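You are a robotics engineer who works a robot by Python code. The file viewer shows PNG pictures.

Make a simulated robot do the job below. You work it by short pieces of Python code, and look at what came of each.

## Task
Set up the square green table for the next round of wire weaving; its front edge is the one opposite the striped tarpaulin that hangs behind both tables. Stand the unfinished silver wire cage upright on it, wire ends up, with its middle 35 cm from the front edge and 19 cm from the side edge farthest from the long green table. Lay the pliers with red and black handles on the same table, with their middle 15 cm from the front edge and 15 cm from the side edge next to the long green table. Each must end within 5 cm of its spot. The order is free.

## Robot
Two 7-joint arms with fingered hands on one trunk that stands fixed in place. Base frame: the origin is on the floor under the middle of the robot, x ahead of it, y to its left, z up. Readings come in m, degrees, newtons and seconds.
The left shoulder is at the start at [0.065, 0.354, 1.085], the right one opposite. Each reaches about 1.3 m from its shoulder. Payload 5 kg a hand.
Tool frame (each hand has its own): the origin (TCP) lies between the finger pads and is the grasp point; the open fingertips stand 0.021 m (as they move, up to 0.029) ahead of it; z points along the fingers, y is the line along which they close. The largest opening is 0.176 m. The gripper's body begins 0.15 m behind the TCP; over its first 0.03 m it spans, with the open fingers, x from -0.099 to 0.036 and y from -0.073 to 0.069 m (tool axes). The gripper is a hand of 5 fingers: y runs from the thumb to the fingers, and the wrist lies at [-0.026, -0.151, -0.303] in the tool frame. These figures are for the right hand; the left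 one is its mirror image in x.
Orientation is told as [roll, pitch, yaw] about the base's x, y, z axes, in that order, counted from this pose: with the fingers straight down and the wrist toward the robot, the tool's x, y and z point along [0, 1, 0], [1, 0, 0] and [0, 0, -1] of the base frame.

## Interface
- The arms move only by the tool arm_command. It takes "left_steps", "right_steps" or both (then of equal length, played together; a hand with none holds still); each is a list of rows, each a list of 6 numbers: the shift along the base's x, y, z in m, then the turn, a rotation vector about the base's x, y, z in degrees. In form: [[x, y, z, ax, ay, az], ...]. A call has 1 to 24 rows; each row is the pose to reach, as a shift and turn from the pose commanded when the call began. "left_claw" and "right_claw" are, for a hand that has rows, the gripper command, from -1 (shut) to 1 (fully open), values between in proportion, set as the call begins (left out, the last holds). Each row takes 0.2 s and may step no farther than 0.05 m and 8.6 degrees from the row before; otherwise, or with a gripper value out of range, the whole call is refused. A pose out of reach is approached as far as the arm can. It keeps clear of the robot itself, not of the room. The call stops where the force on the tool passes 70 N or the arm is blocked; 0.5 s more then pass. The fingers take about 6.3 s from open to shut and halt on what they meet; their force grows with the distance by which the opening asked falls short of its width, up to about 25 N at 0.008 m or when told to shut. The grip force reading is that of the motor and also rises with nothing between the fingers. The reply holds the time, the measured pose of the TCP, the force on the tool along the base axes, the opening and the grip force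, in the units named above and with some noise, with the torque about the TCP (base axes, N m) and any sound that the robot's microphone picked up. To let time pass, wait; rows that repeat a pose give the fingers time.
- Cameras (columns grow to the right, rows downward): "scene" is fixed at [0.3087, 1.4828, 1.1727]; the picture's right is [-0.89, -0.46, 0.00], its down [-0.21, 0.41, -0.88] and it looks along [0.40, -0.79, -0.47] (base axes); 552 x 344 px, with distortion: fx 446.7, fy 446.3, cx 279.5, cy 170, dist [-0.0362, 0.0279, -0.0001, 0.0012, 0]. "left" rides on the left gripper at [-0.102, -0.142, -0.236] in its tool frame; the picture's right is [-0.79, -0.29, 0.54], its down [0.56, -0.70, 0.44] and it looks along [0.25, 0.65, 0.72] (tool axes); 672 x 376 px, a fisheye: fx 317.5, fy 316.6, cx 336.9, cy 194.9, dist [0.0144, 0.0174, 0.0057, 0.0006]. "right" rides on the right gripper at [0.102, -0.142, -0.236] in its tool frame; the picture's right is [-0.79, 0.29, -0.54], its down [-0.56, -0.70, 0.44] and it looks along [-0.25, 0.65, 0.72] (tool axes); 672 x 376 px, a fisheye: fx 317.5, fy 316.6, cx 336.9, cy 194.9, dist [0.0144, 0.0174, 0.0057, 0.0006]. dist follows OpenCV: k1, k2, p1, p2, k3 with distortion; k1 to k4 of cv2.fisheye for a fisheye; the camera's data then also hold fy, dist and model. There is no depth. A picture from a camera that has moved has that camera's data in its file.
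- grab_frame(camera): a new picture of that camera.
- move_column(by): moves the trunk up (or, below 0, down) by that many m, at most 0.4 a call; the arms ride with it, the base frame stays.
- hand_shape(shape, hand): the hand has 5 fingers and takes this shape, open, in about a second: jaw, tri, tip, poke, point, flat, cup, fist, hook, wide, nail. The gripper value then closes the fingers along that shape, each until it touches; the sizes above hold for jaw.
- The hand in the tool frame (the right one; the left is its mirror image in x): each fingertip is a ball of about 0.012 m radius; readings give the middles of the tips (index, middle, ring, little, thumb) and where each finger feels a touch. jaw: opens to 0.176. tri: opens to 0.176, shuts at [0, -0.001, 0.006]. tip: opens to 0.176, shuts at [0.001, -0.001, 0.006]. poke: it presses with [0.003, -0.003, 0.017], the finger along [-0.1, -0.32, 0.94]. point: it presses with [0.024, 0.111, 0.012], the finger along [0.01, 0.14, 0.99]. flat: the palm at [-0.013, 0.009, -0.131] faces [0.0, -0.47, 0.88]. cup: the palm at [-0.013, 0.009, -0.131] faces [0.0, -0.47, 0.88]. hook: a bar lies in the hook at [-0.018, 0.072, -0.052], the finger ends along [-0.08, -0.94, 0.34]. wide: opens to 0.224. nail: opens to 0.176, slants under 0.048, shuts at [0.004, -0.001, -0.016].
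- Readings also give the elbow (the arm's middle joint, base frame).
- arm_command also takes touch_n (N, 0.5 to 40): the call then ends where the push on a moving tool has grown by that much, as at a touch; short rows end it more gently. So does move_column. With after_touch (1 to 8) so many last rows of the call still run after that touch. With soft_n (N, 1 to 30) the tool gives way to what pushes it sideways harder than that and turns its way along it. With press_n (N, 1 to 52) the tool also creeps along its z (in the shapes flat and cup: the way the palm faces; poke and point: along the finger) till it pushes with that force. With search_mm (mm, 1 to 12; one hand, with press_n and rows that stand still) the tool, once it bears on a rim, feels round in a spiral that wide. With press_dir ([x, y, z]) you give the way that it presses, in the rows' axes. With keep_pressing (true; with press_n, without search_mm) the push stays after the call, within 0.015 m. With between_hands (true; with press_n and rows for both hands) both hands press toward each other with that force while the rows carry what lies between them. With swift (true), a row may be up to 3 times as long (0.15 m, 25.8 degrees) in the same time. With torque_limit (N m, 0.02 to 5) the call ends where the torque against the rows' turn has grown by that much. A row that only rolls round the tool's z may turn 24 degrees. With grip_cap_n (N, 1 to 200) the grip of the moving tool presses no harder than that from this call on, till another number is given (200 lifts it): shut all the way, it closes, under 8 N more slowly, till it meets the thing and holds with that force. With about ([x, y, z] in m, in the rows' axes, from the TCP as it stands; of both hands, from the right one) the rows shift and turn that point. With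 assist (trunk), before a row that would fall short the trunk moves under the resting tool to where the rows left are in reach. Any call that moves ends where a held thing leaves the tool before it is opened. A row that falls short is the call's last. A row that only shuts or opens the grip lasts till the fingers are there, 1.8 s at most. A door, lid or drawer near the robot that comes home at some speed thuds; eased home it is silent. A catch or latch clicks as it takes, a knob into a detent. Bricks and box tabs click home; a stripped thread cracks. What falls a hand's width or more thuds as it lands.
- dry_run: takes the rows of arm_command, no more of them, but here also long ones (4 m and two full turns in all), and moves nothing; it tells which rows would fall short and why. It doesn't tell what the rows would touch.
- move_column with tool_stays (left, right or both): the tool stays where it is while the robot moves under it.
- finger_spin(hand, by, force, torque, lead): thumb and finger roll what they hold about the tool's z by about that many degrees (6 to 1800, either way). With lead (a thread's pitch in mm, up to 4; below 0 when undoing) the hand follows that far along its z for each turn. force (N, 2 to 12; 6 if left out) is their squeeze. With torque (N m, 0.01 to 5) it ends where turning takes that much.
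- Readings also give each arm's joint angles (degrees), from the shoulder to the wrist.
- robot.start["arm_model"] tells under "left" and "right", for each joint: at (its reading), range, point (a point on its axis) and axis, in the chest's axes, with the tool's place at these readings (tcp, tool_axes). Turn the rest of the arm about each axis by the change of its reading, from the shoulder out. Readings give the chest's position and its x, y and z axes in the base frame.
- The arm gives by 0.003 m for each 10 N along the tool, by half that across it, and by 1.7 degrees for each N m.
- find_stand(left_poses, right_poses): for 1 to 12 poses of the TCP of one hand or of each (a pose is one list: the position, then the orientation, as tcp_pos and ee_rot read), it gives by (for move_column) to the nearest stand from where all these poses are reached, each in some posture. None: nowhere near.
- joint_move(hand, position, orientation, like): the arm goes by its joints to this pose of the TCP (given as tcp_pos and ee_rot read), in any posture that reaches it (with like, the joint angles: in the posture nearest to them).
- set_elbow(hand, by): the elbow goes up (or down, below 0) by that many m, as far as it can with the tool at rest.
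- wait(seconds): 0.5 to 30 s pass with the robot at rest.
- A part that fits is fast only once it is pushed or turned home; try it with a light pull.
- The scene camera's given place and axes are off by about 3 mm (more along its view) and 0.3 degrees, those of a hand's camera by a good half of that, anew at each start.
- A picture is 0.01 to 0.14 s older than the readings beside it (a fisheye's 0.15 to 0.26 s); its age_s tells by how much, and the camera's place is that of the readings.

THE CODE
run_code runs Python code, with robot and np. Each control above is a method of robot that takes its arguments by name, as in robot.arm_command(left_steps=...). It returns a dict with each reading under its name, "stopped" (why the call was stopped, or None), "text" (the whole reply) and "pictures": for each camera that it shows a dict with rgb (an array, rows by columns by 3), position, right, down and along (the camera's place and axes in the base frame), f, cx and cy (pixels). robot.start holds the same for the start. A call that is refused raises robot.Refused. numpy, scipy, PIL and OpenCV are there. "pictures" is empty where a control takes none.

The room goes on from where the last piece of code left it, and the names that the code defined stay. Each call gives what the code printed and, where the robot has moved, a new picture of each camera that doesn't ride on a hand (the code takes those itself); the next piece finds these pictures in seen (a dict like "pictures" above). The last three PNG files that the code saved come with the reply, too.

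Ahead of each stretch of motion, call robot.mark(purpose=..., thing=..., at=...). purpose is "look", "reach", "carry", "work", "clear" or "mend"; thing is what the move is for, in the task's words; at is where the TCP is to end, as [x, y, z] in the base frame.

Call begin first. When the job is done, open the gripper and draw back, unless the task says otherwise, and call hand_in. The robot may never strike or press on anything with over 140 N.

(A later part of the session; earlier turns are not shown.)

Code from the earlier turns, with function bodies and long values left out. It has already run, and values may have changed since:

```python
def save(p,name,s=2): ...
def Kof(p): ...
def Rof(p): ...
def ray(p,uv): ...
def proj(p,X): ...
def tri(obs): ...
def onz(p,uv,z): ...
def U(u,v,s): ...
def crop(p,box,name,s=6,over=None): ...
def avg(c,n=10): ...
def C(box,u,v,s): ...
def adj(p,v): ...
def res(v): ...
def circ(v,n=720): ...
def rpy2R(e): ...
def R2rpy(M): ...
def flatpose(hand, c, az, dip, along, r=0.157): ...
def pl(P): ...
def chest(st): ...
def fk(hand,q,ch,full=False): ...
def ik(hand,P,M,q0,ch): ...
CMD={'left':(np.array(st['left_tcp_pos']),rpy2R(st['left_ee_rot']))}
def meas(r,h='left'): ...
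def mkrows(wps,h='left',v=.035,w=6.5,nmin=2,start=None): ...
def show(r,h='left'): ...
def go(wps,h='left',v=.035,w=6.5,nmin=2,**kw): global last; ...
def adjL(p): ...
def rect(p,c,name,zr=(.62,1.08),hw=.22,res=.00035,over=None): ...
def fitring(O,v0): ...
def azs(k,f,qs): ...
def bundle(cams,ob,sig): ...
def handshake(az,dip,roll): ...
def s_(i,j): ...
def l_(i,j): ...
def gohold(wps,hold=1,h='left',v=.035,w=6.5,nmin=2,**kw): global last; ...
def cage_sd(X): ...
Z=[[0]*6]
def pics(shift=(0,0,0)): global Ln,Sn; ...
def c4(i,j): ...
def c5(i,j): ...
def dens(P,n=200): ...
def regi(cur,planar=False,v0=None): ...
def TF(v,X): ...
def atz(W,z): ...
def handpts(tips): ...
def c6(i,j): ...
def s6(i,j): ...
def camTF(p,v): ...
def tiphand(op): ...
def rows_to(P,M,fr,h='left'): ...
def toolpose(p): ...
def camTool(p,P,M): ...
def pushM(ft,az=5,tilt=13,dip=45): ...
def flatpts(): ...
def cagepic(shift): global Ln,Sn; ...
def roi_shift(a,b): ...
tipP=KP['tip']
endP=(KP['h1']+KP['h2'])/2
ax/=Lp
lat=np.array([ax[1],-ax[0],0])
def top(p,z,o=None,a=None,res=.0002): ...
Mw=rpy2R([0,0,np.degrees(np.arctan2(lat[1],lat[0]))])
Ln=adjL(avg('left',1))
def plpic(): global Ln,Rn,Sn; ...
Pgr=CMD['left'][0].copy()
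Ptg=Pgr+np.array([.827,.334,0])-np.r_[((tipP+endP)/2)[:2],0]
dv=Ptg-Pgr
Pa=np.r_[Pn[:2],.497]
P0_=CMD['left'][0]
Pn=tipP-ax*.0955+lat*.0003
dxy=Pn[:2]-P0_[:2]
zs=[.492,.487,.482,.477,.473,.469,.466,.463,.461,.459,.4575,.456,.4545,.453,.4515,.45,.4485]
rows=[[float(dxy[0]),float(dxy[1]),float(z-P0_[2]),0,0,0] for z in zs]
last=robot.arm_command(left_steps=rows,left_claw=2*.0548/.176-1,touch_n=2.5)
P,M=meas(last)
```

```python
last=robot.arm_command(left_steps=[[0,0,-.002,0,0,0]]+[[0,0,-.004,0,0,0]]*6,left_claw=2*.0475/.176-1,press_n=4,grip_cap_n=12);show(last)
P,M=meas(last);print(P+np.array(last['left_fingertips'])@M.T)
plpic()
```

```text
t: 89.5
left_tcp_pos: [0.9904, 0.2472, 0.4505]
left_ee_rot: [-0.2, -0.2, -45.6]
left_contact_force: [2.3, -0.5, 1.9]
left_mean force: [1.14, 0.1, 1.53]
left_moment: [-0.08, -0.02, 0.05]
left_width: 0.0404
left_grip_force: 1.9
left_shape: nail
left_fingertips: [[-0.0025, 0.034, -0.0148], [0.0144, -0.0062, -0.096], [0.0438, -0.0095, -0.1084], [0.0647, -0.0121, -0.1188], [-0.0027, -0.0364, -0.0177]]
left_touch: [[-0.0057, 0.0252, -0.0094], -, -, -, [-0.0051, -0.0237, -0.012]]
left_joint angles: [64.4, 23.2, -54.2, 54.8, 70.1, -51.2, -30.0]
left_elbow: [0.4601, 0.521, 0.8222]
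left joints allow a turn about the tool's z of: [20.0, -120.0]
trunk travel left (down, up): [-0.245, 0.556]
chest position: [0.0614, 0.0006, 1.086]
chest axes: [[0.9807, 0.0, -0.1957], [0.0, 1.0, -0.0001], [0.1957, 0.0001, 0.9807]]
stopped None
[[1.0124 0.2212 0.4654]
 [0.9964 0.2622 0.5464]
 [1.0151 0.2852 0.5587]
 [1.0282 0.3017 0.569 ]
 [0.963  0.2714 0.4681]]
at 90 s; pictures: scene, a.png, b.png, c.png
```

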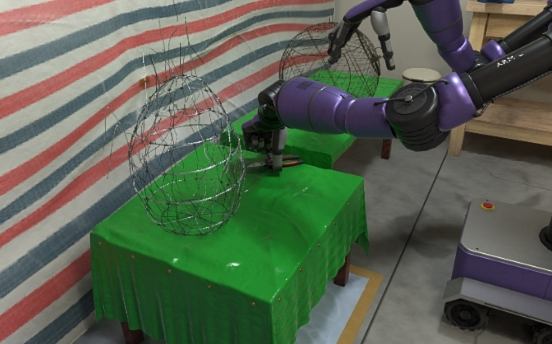

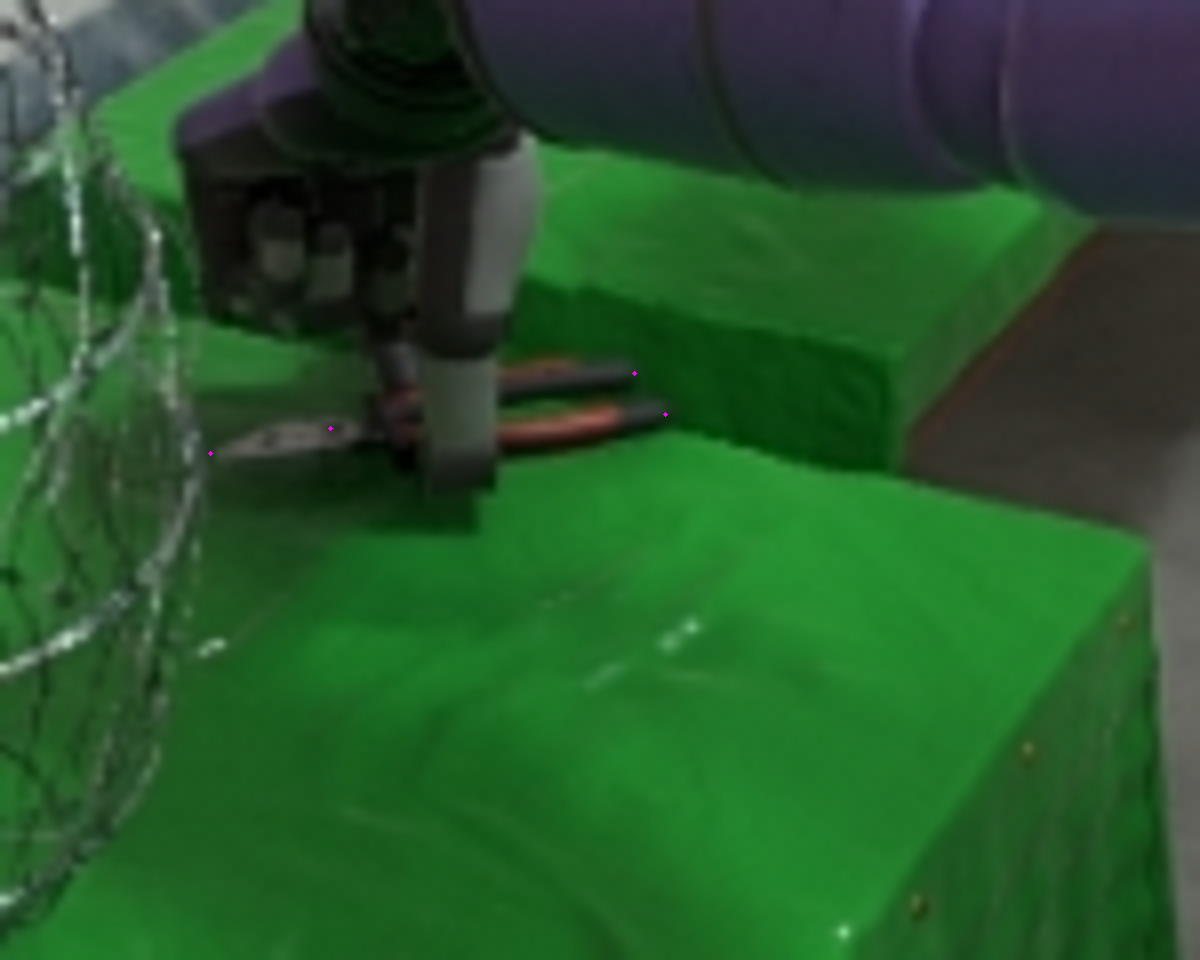

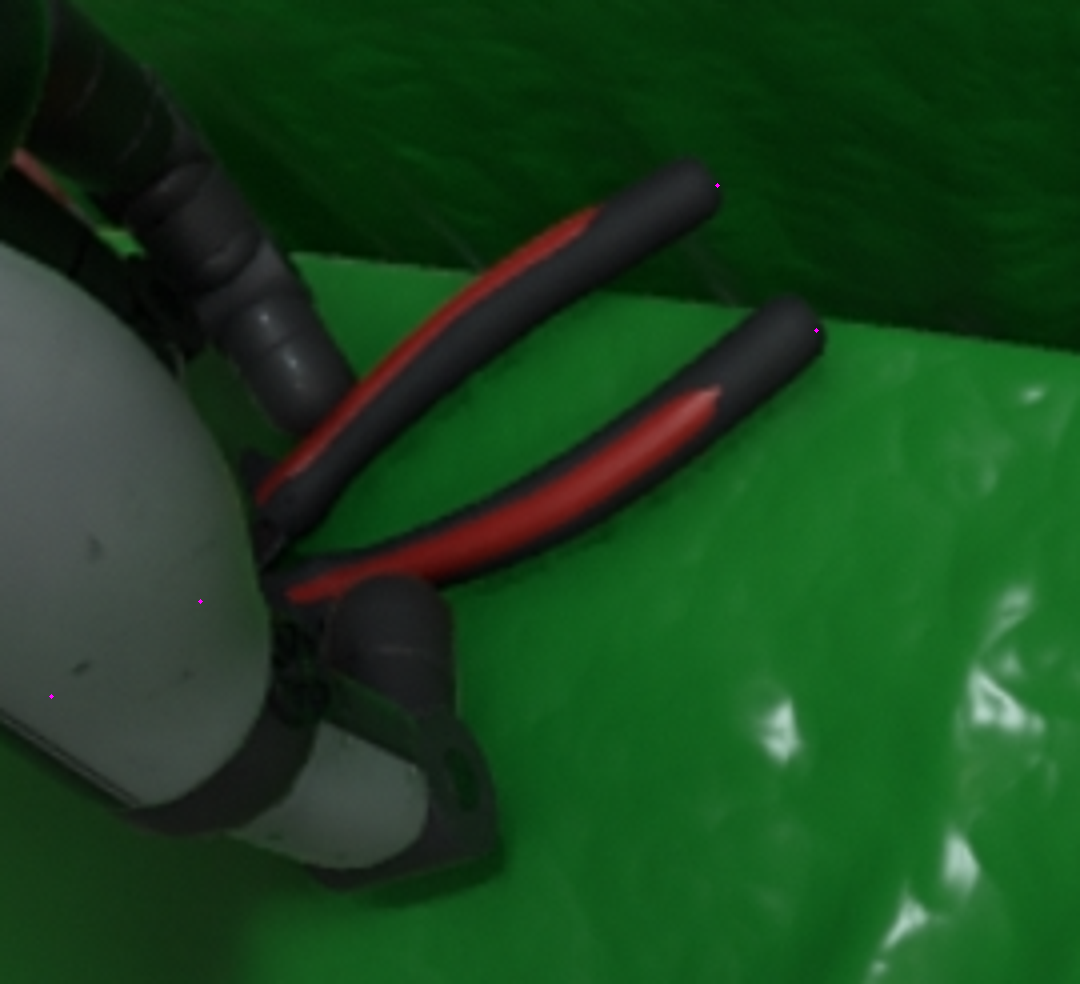

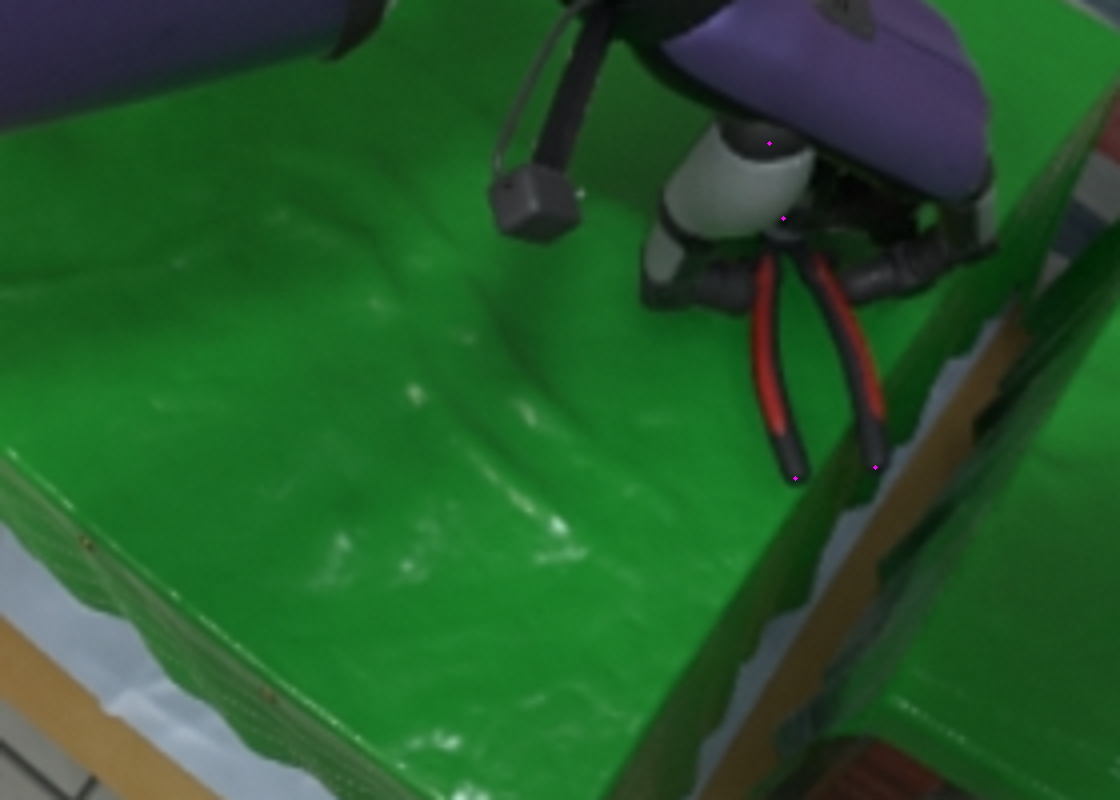

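```python
last=robot.arm_command(left_steps=Z*7,press_n=6);show(last)
P,M=meas(last);print(P+np.array(last['left_fingertips'])@M.T)
plpic()
```

```text
t: 91.1
left_tcp_pos: [0.9906, 0.2469, 0.4501]
left_ee_rot: [-0.2, -0.1, -45.7]
left_contact_force: [-1.4, -0.3, 5.8]
left_mean force: [-0.36, -0.29, 5.38]
left_moment: [-0.04, 0.0, 0.0]
left_width: 0.0412
left_grip_force: 0.4
left_shape: nail
left_fingertips: [[-0.0026, 0.0338, -0.0149], [0.0149, -0.0072, -0.085], [0.0433, -0.0126, -0.0988], [0.0646, -0.0149, -0.11], [-0.0022, -0.0352, -0.0156]]
left_touch: [[-0.0069, 0.0263, -0.0058], -, -, -, [-0.0057, -0.0251, -0.0116]]
left_joint angles: [64.4, 23.1, -54.2, 54.6, 70.1, -51.3, -30.2]
left_elbow: [0.46, 0.5191, 0.8218]
left joints allow a turn about the tool's z of: [20.0, -120.0]
trunk travel left (down, up): [-0.245, 0.556]
chest position: [0.0612, 0.0006, 1.086]
chest axes: [[0.9807, 0.0, -0.1955], [0.0, 1.0, 0.0], [0.1955, 0.0, 0.9807]]
stopped None
[[1.0124 0.2209 0.4651]
 [0.9963 0.2628 0.535 ]
 [1.0129 0.2865 0.5487]
 [1.0266 0.3031 0.5598]
 [0.9645 0.2706 0.4656]]
at 91 s; pictures: scene, a.png, b.png, c.png
```

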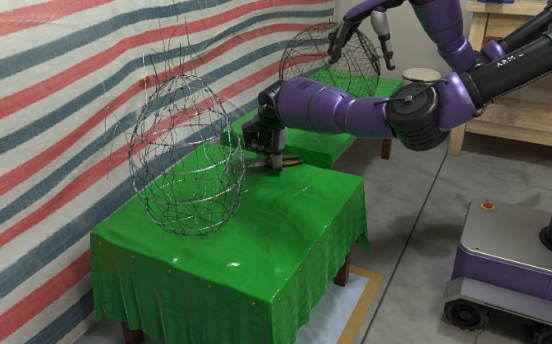

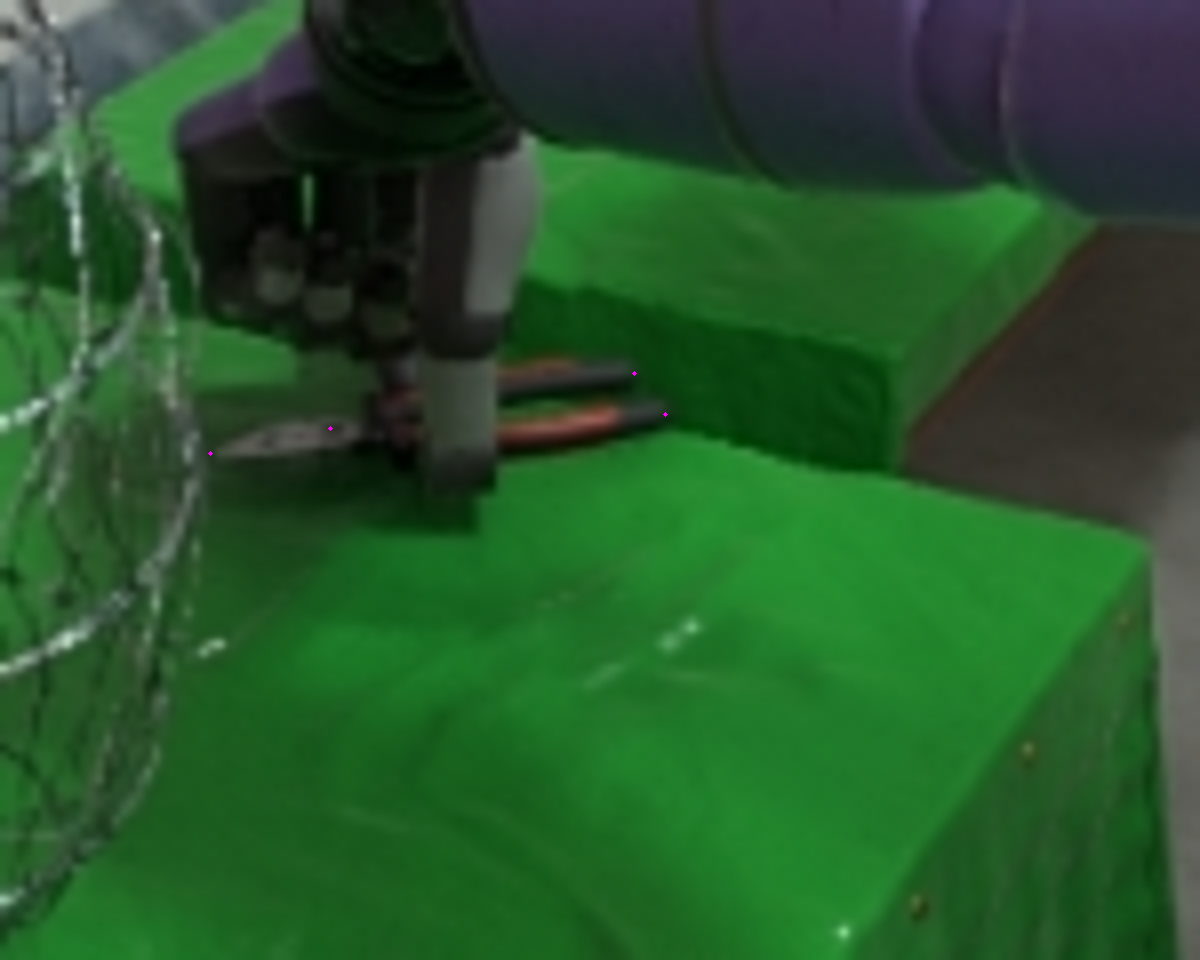

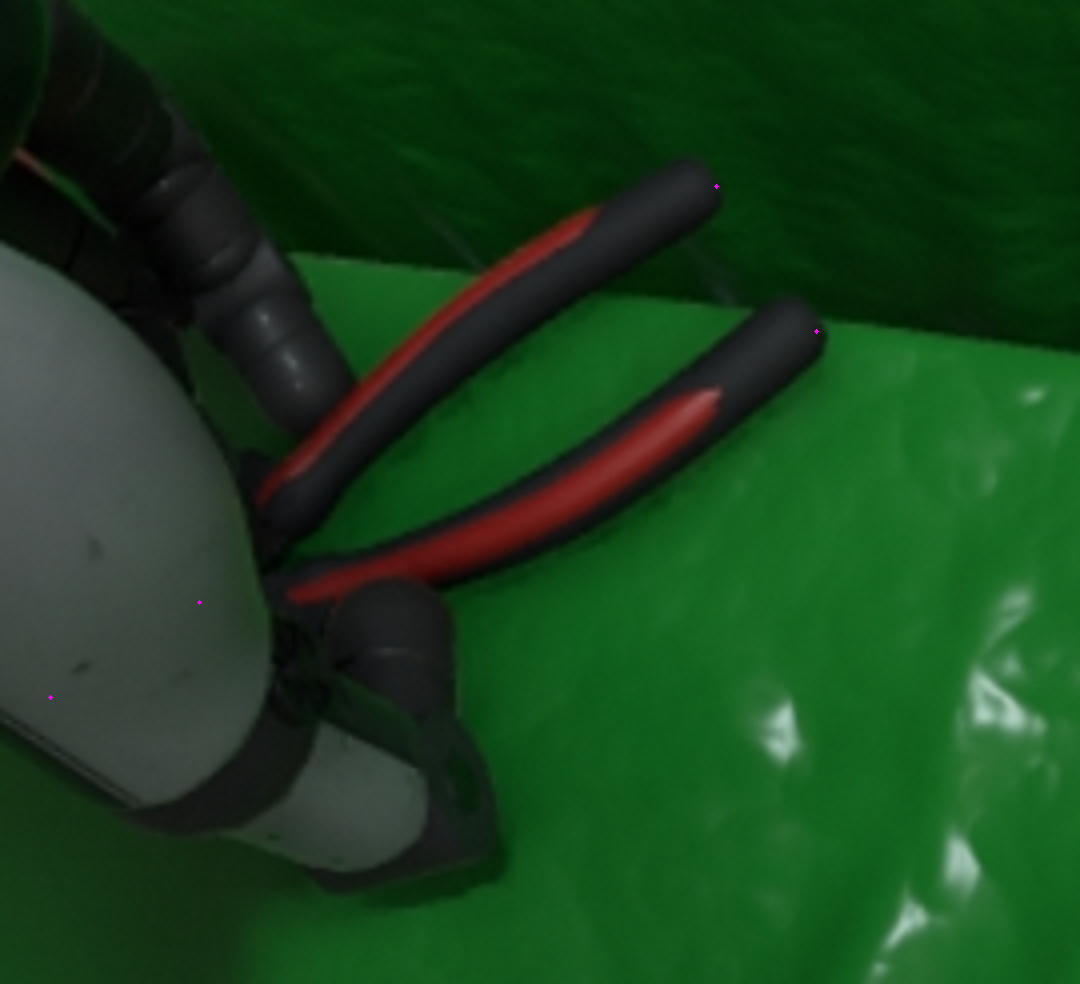

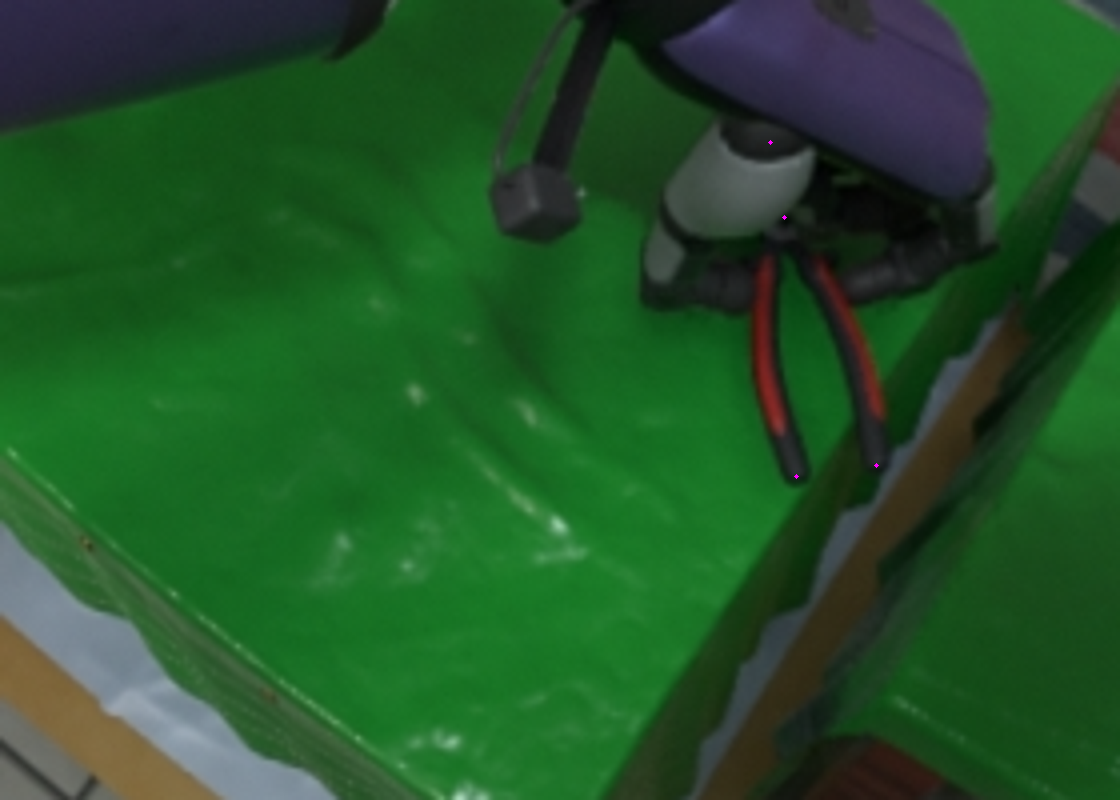

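```python
rv=-ax*2.5
rows=[[0,0,0]+[float(x) for x in rv*f] for f in (.33,.67,1,1,1)]
last=robot.arm_command(left_steps=rows,press_n=7,about=[float(x) for x in lat*.02]);show(last)
P,M=meas(last);print(P+np.array(last['left_fingertips'])@M.T);print([P+M@np.array(t) for t in last['left_touch'] if isinstance(t,(list,np.ndarray))])
plpic()
```

```text
t: 92.3
left_tcp_pos: [0.9904, 0.2457, 0.4483]
left_ee_rot: [0.0, -2.7, -45.8]
left_contact_force: [0.1, 0.1, 8.0]
left_mean force: [0.58, 0.53, 8.67]
left_moment: [0.05, 0.15, 0.04]
left_width: 0.0417
left_grip_force: 0.4
left_shape: nail
left_fingertips: [[-0.0028, 0.0342, -0.013], [0.0149, -0.0072, -0.085], [0.0433, -0.0126, -0.0988], [0.0646, -0.0149, -0.11], [-0.0021, -0.0355, -0.0182]]
left_touch: [[-0.0055, 0.0263, -0.0075], -, -, -, [-0.0055, -0.0277, -0.0086]]
left_joint angles: [62.8, 24.1, -53.0, 56.4, 71.0, -49.2, -31.5]
left_elbow: [0.4483, 0.5297, 0.8146]
left joints allow a turn about the tool's z of: [20.0, -120.0]
trunk travel left (down, up): [-0.245, 0.556]
chest position: [0.0611, 0.0004, 1.0861]
chest axes: [[0.9807, 0.0, -0.1953], [0.0, 1.0, 0.0002], [0.1953, -0.0002, 0.9807]]
stopped None
[[1.0118 0.2197 0.4629]
 [0.9933 0.2641 0.5329]
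 [1.0094 0.2882 0.5464]
 [1.0227 0.3051 0.5575]
 [0.9636 0.2703 0.4648]]
[array([1.0045, 0.2233, 0.457 ]), array([0.9669, 0.262 , 0.4556])]
at 92 s; pictures: scene, a.png, b.png, c.png
```

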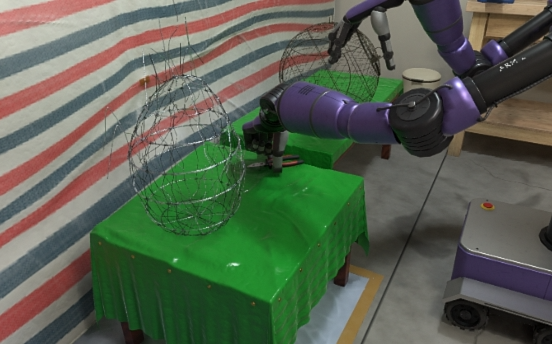

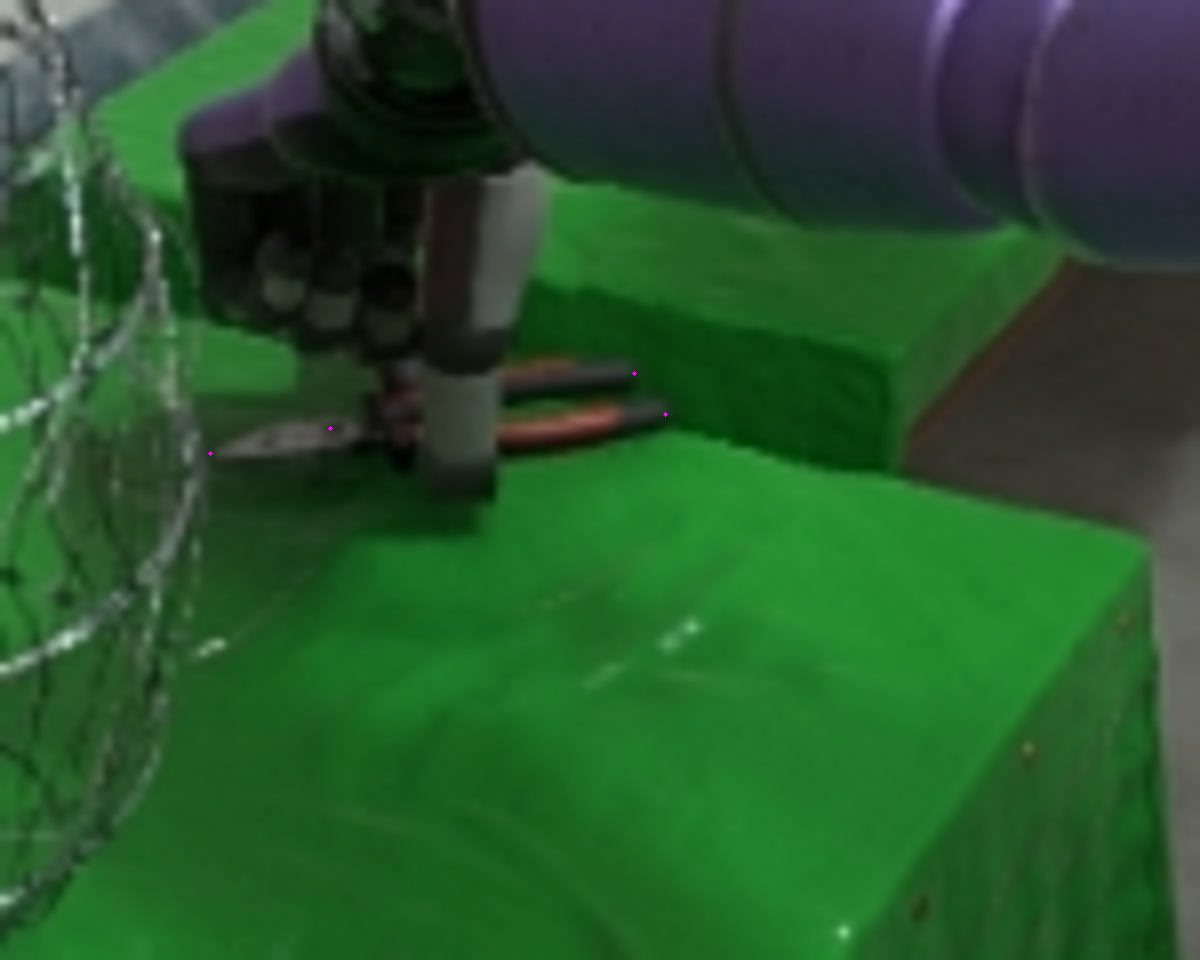

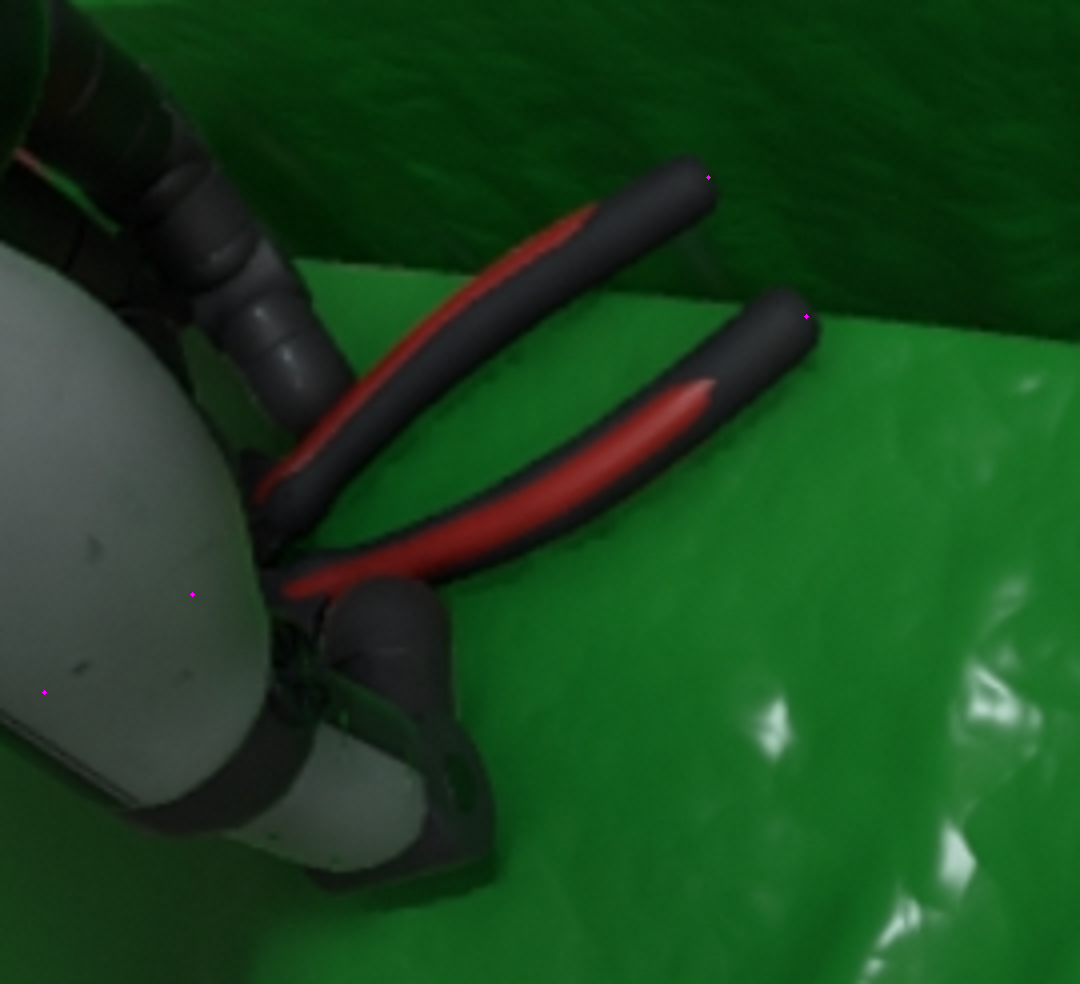

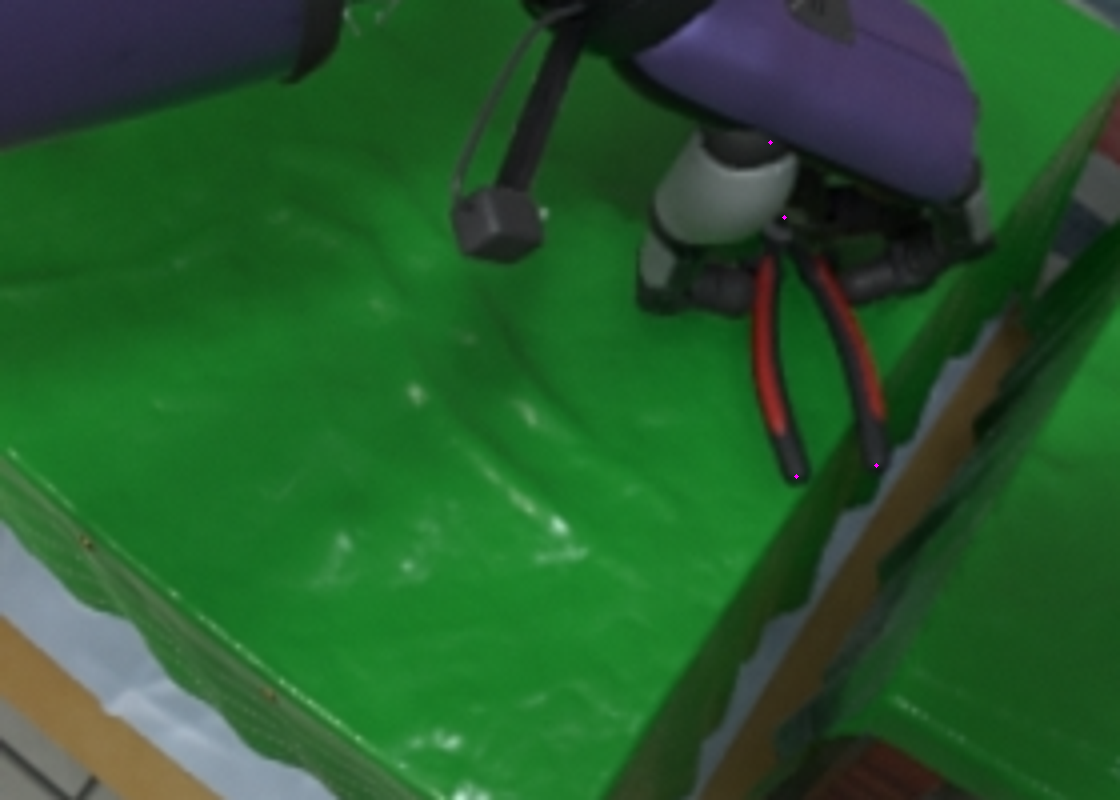

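```python
last=robot.arm_command(left_steps=Z*6,left_claw=-1,press_n=4,grip_cap_n=14);show(last)
P,M=meas(last);print(P+np.array(last['left_fingertips'])@M.T);print([P+M@np.array(t) for t in last.get('left_touch',[]) if isinstance(t,(list,np.ndarray))])
plpic()
```

```text
t: 93.9
left_tcp_pos: [0.9906, 0.2461, 0.4481]
left_ee_rot: [0.0, -2.5, -45.9]
left_contact_force: [0.5, 0.5, 4.2]
left_mean force: [0.66, 0.28, 4.25]
left_moment: [0.02, 0.1, 0.05]
left_width: 0.0407
left_grip_force: 14.0
left_shape: nail
left_fingertips: [[-0.0034, 0.0339, -0.0146], [0.0151, -0.0043, -0.1023], [0.0443, -0.0081, -0.1146], [0.0648, -0.009, -0.1234], [-0.0018, -0.0339, -0.0167]]
left_touch: [[-0.0052, 0.0251, -0.0122], -, -, -, [-0.0049, -0.0248, -0.0123]]
left_joint angles: [62.8, 24.1, -53.0, 56.3, 71.0, -49.2, -31.5]
left_elbow: [0.4483, 0.5297, 0.8146]
left joints allow a turn about the tool's z of: [20.0, -120.0]
trunk travel left (down, up): [-0.245, 0.556]
chest position: [0.0613, 0.0006, 1.086]
chest axes: [[0.9807, 0.0, -0.1956], [0.0, 1.0, 0.0], [0.1956, 0.0, 0.9807]]
stopped None
[[1.0113 0.2199 0.4642]
 [0.9953 0.2629 0.5501]
 [1.0133 0.2863 0.5622]
 [1.0271 0.3015 0.571 ]
 [0.9652 0.2697 0.4633]]
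[array([1.0039, 0.2249, 0.4614]), array([0.9695, 0.2609, 0.4593])]
at 94 s; pictures: scene, a.png, b.png, c.png
```

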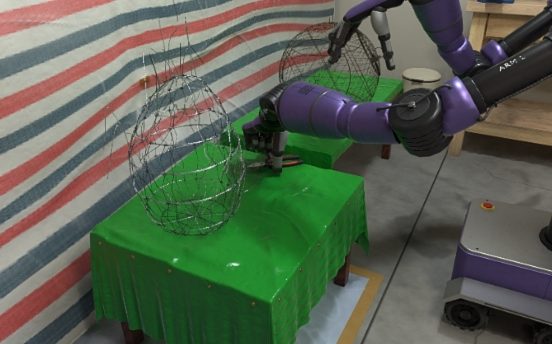

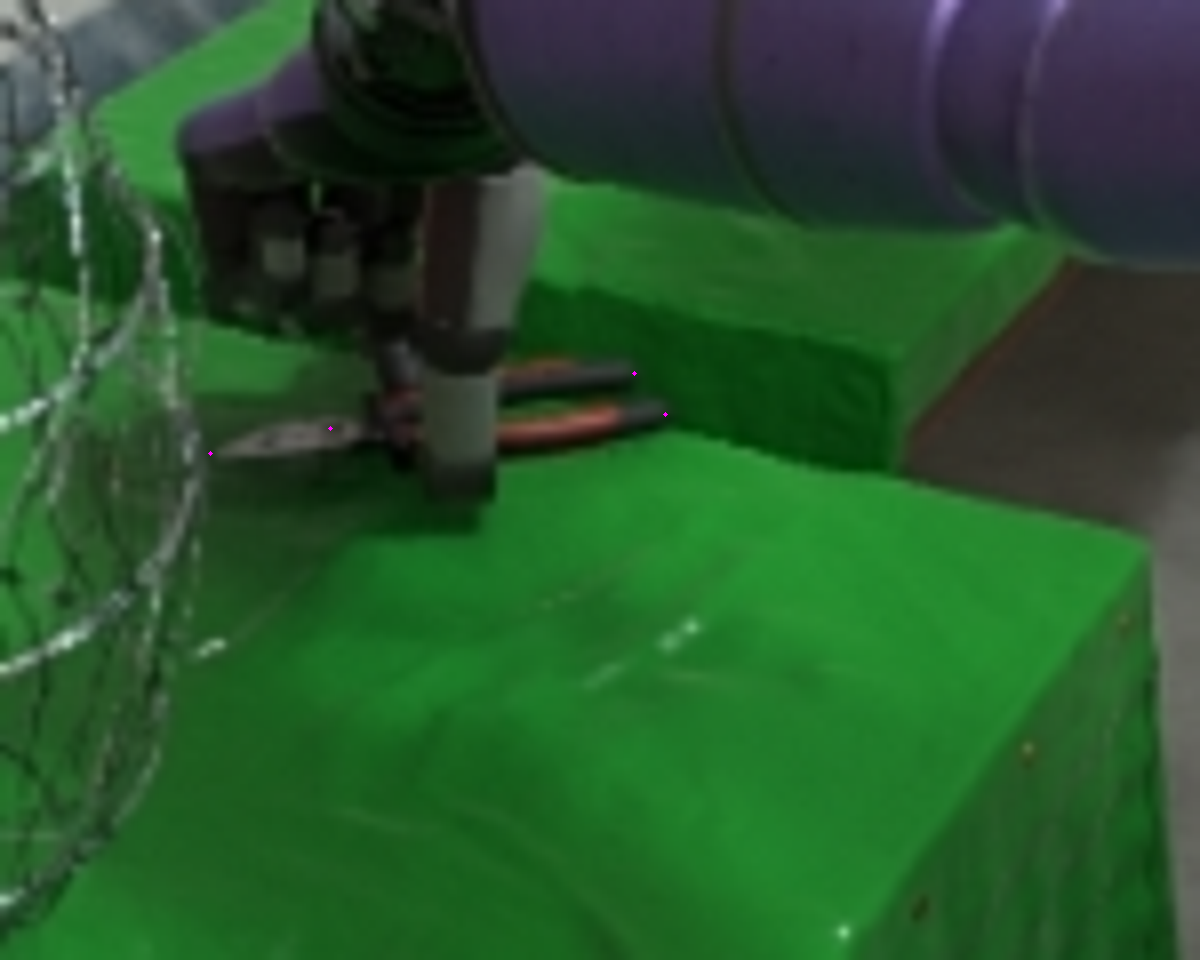

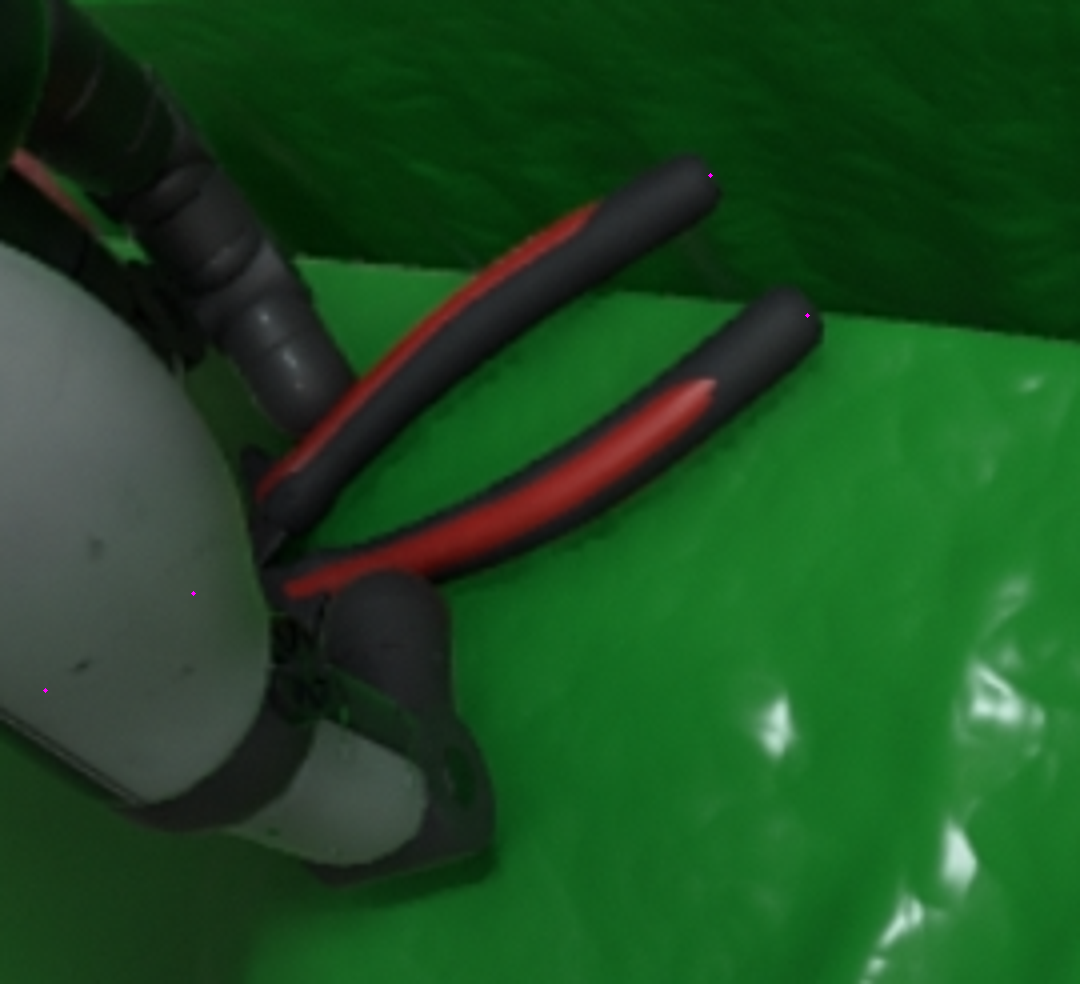

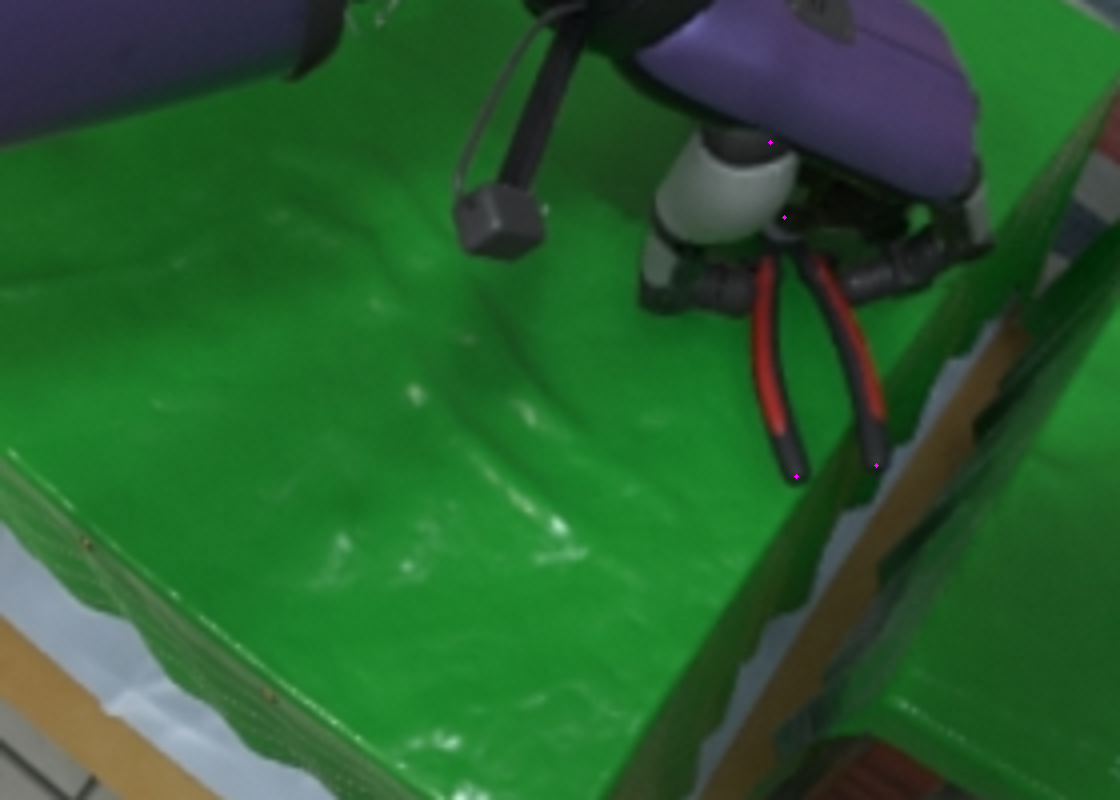

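```python
Lgr=Ln;Pgr,Mgr=meas(last)
Ptg=Pgr+np.array([.827,.334,0])-np.r_[((tipP+endP)/2)[:2],0];print(Ptg)
robot.mark(purpose='carry',thing='pliers with red and black handles',at=[float(x) for x in Ptg])
last=robot.arm_command(left_steps=[[0,0,z,0,0,0] for z in (.0015,.003,.0048,.0048,.0048,.0048)]);show(last)
plpic()
```

```text
[0.832  0.3362 0.4481]
t: 95.6
left_tcp_pos: [0.9898, 0.2462, 0.4512]
left_ee_rot: [0.0, -2.9, -45.8]
left_contact_force: [0.5, -0.2, 0.7]
left_mean force: [0.77, 0.15, -1.55]
left_moment: [-0.04, 0.0, 0.05]
left_width: 0.0385
left_grip_force: 9.1
left_shape: nail
left_fingertips: [[-0.0024, 0.0307, -0.0157], [0.0151, -0.0043, -0.1023], [0.0439, -0.007, -0.1153], [0.0647, -0.009, -0.1239], [-0.002, -0.0338, -0.0165]]
left_touch: [[-0.0063, 0.0233, -0.0086], -, -, -, [-0.005, -0.023, -0.0107]]
left_joint angles: [62.8, 24.4, -52.9, 57.0, 70.8, -49.3, -31.1]
left_elbow: [0.4493, 0.5333, 0.8136]
left joints allow a turn about the tool's z of: [30.0, -130.0]
trunk travel left (down, up): [-0.245, 0.556]
chest position: [0.0615, 0.0007, 1.086]
chest axes: [[0.9807, 0.0, -0.1958], [0.0, 1.0, -0.0001], [0.1958, 0.0001, 0.9807]]
stopped None
at 96 s; pictures: scene, a.png, b.png, c.png
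```

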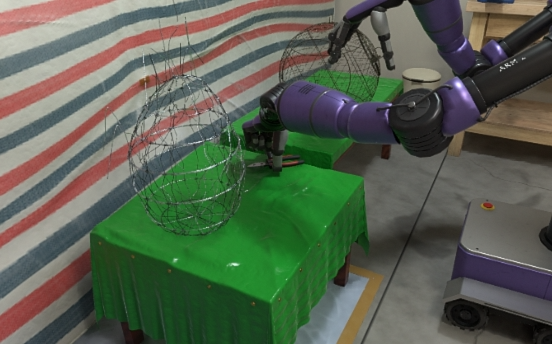

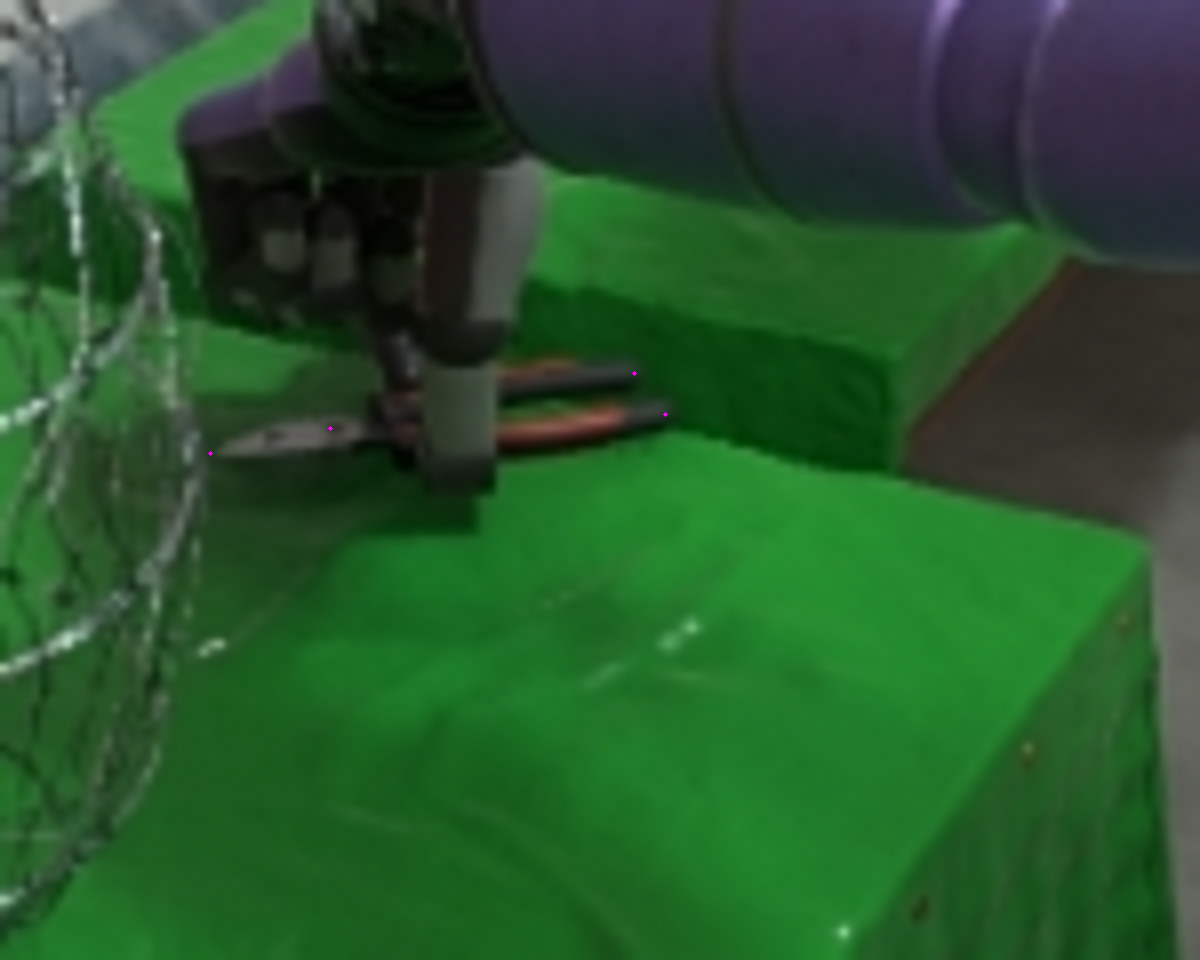

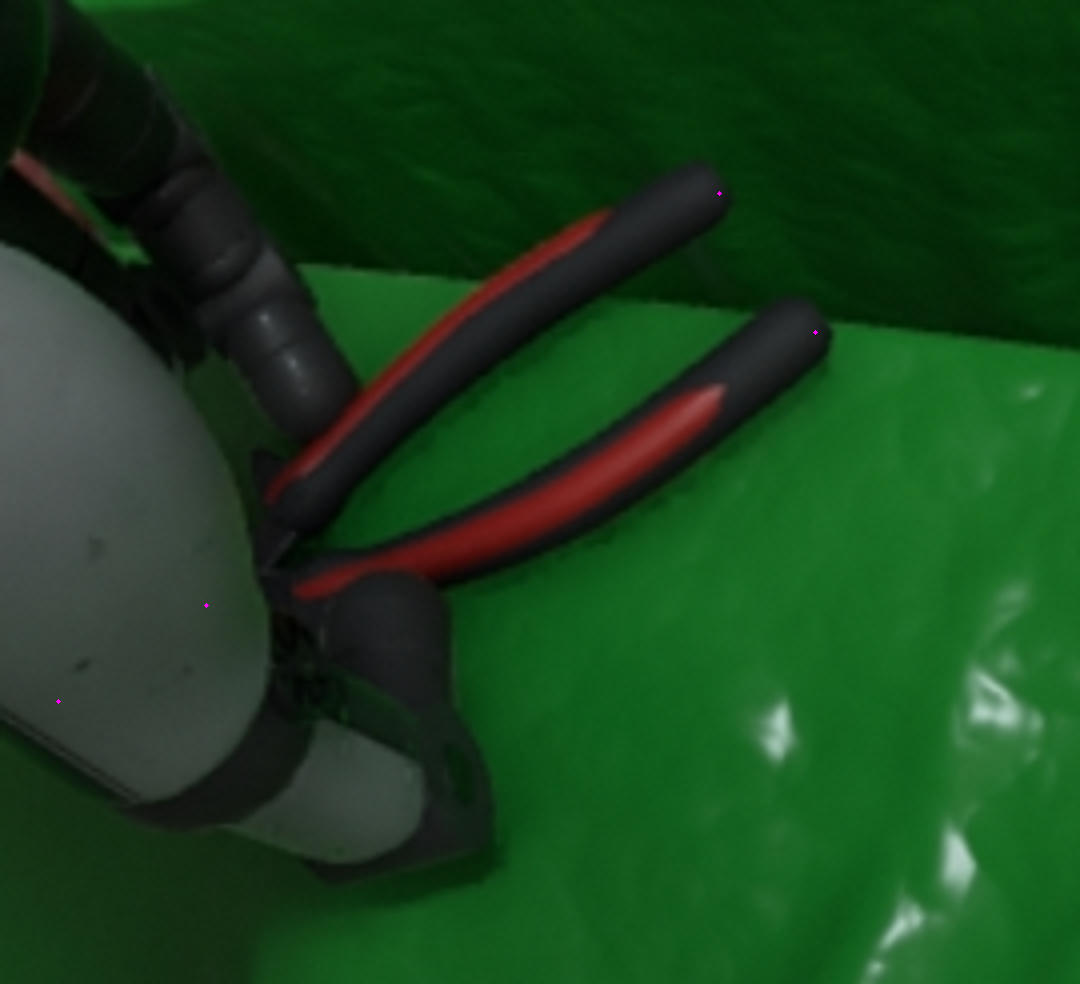

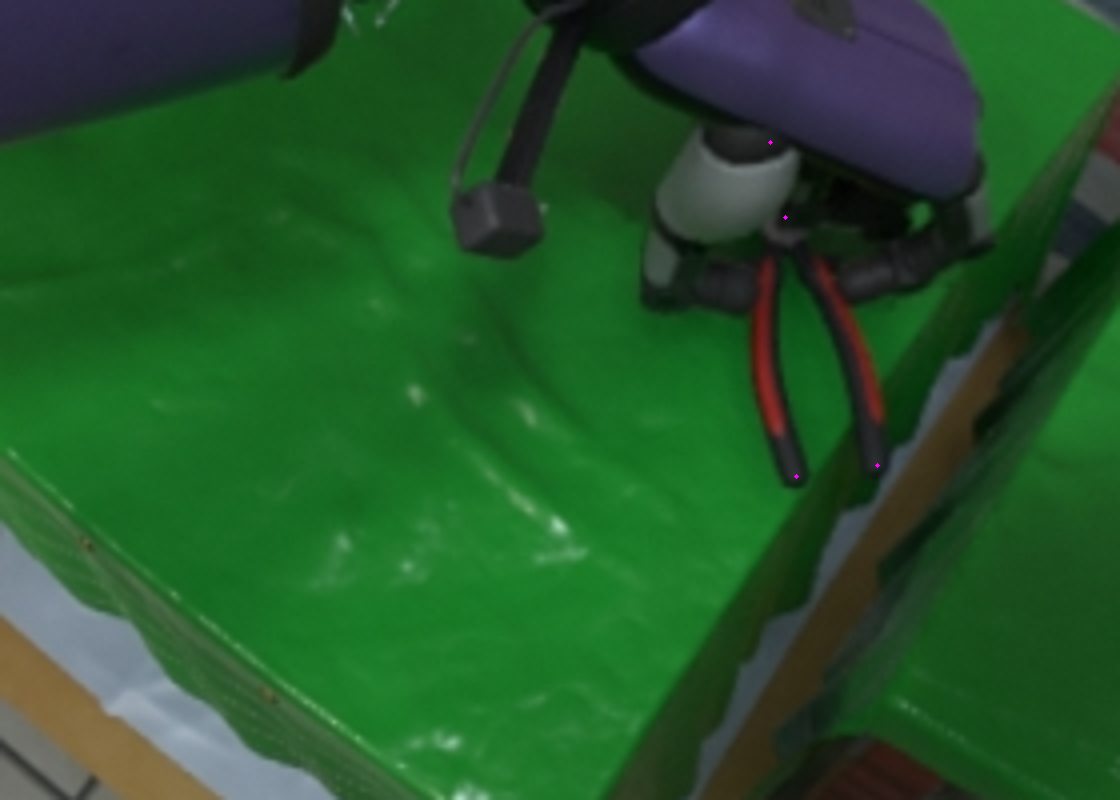

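```python
P0_,M0_=meas(last);CMD['left']=(P0_,M0_)
Ptg=np.array([.8335,.3375,P0_[2]-.0012]);dv=Ptg-P0_
Ph=P0_+dv*.33;Ph[2]=Ptg[2];P1=P0_+dv*.02;P1[2]=Ptg[2]
r=go([(P1,M0_),(Ph,M0_)],v=.005,touch_n=10)
plpic()
```

```text
t: 98.5
left_tcp_pos: [0.9396, 0.2761, 0.4528]
left_ee_rot: [0.2, -2.6, -45.5]
left_contact_force: [3.5, -2.2, 3.1]
left_moment: [0.01, -0.01, 0.06]
left_width: 0.0385
left_grip_force: 4.6
left_shape: nail
left_fingertips: [[-0.0033, 0.0315, -0.0147], [0.0158, -0.0056, -0.0923], [0.044, -0.0105, -0.1053], [0.0642, -0.0131, -0.1162], [-0.003, -0.0322, -0.0154]]
left_touch: [[-0.0048, 0.0235, -0.0085], -, -, -, [-0.005, -0.0214, -0.0094]]
left_joint angles: [58.0, 31.4, -52.1, 69.0, 68.6, -49.8, -25.5]
left_elbow: [0.4057, 0.5904, 0.8004]
left joints allow a turn about the tool's z of: [40.0, -150.0]
trunk travel left (down, up): [-0.245, 0.556]
chest position: [0.0613, 0.0007, 1.086]
chest axes: [[0.9807, 0.0, -0.1956], [0.0, 1.0, -0.0001], [0.1956, 0.0001, 0.9807]]
stopped None
at 99 s; pictures: scene, a.png, b.png, c.png
```

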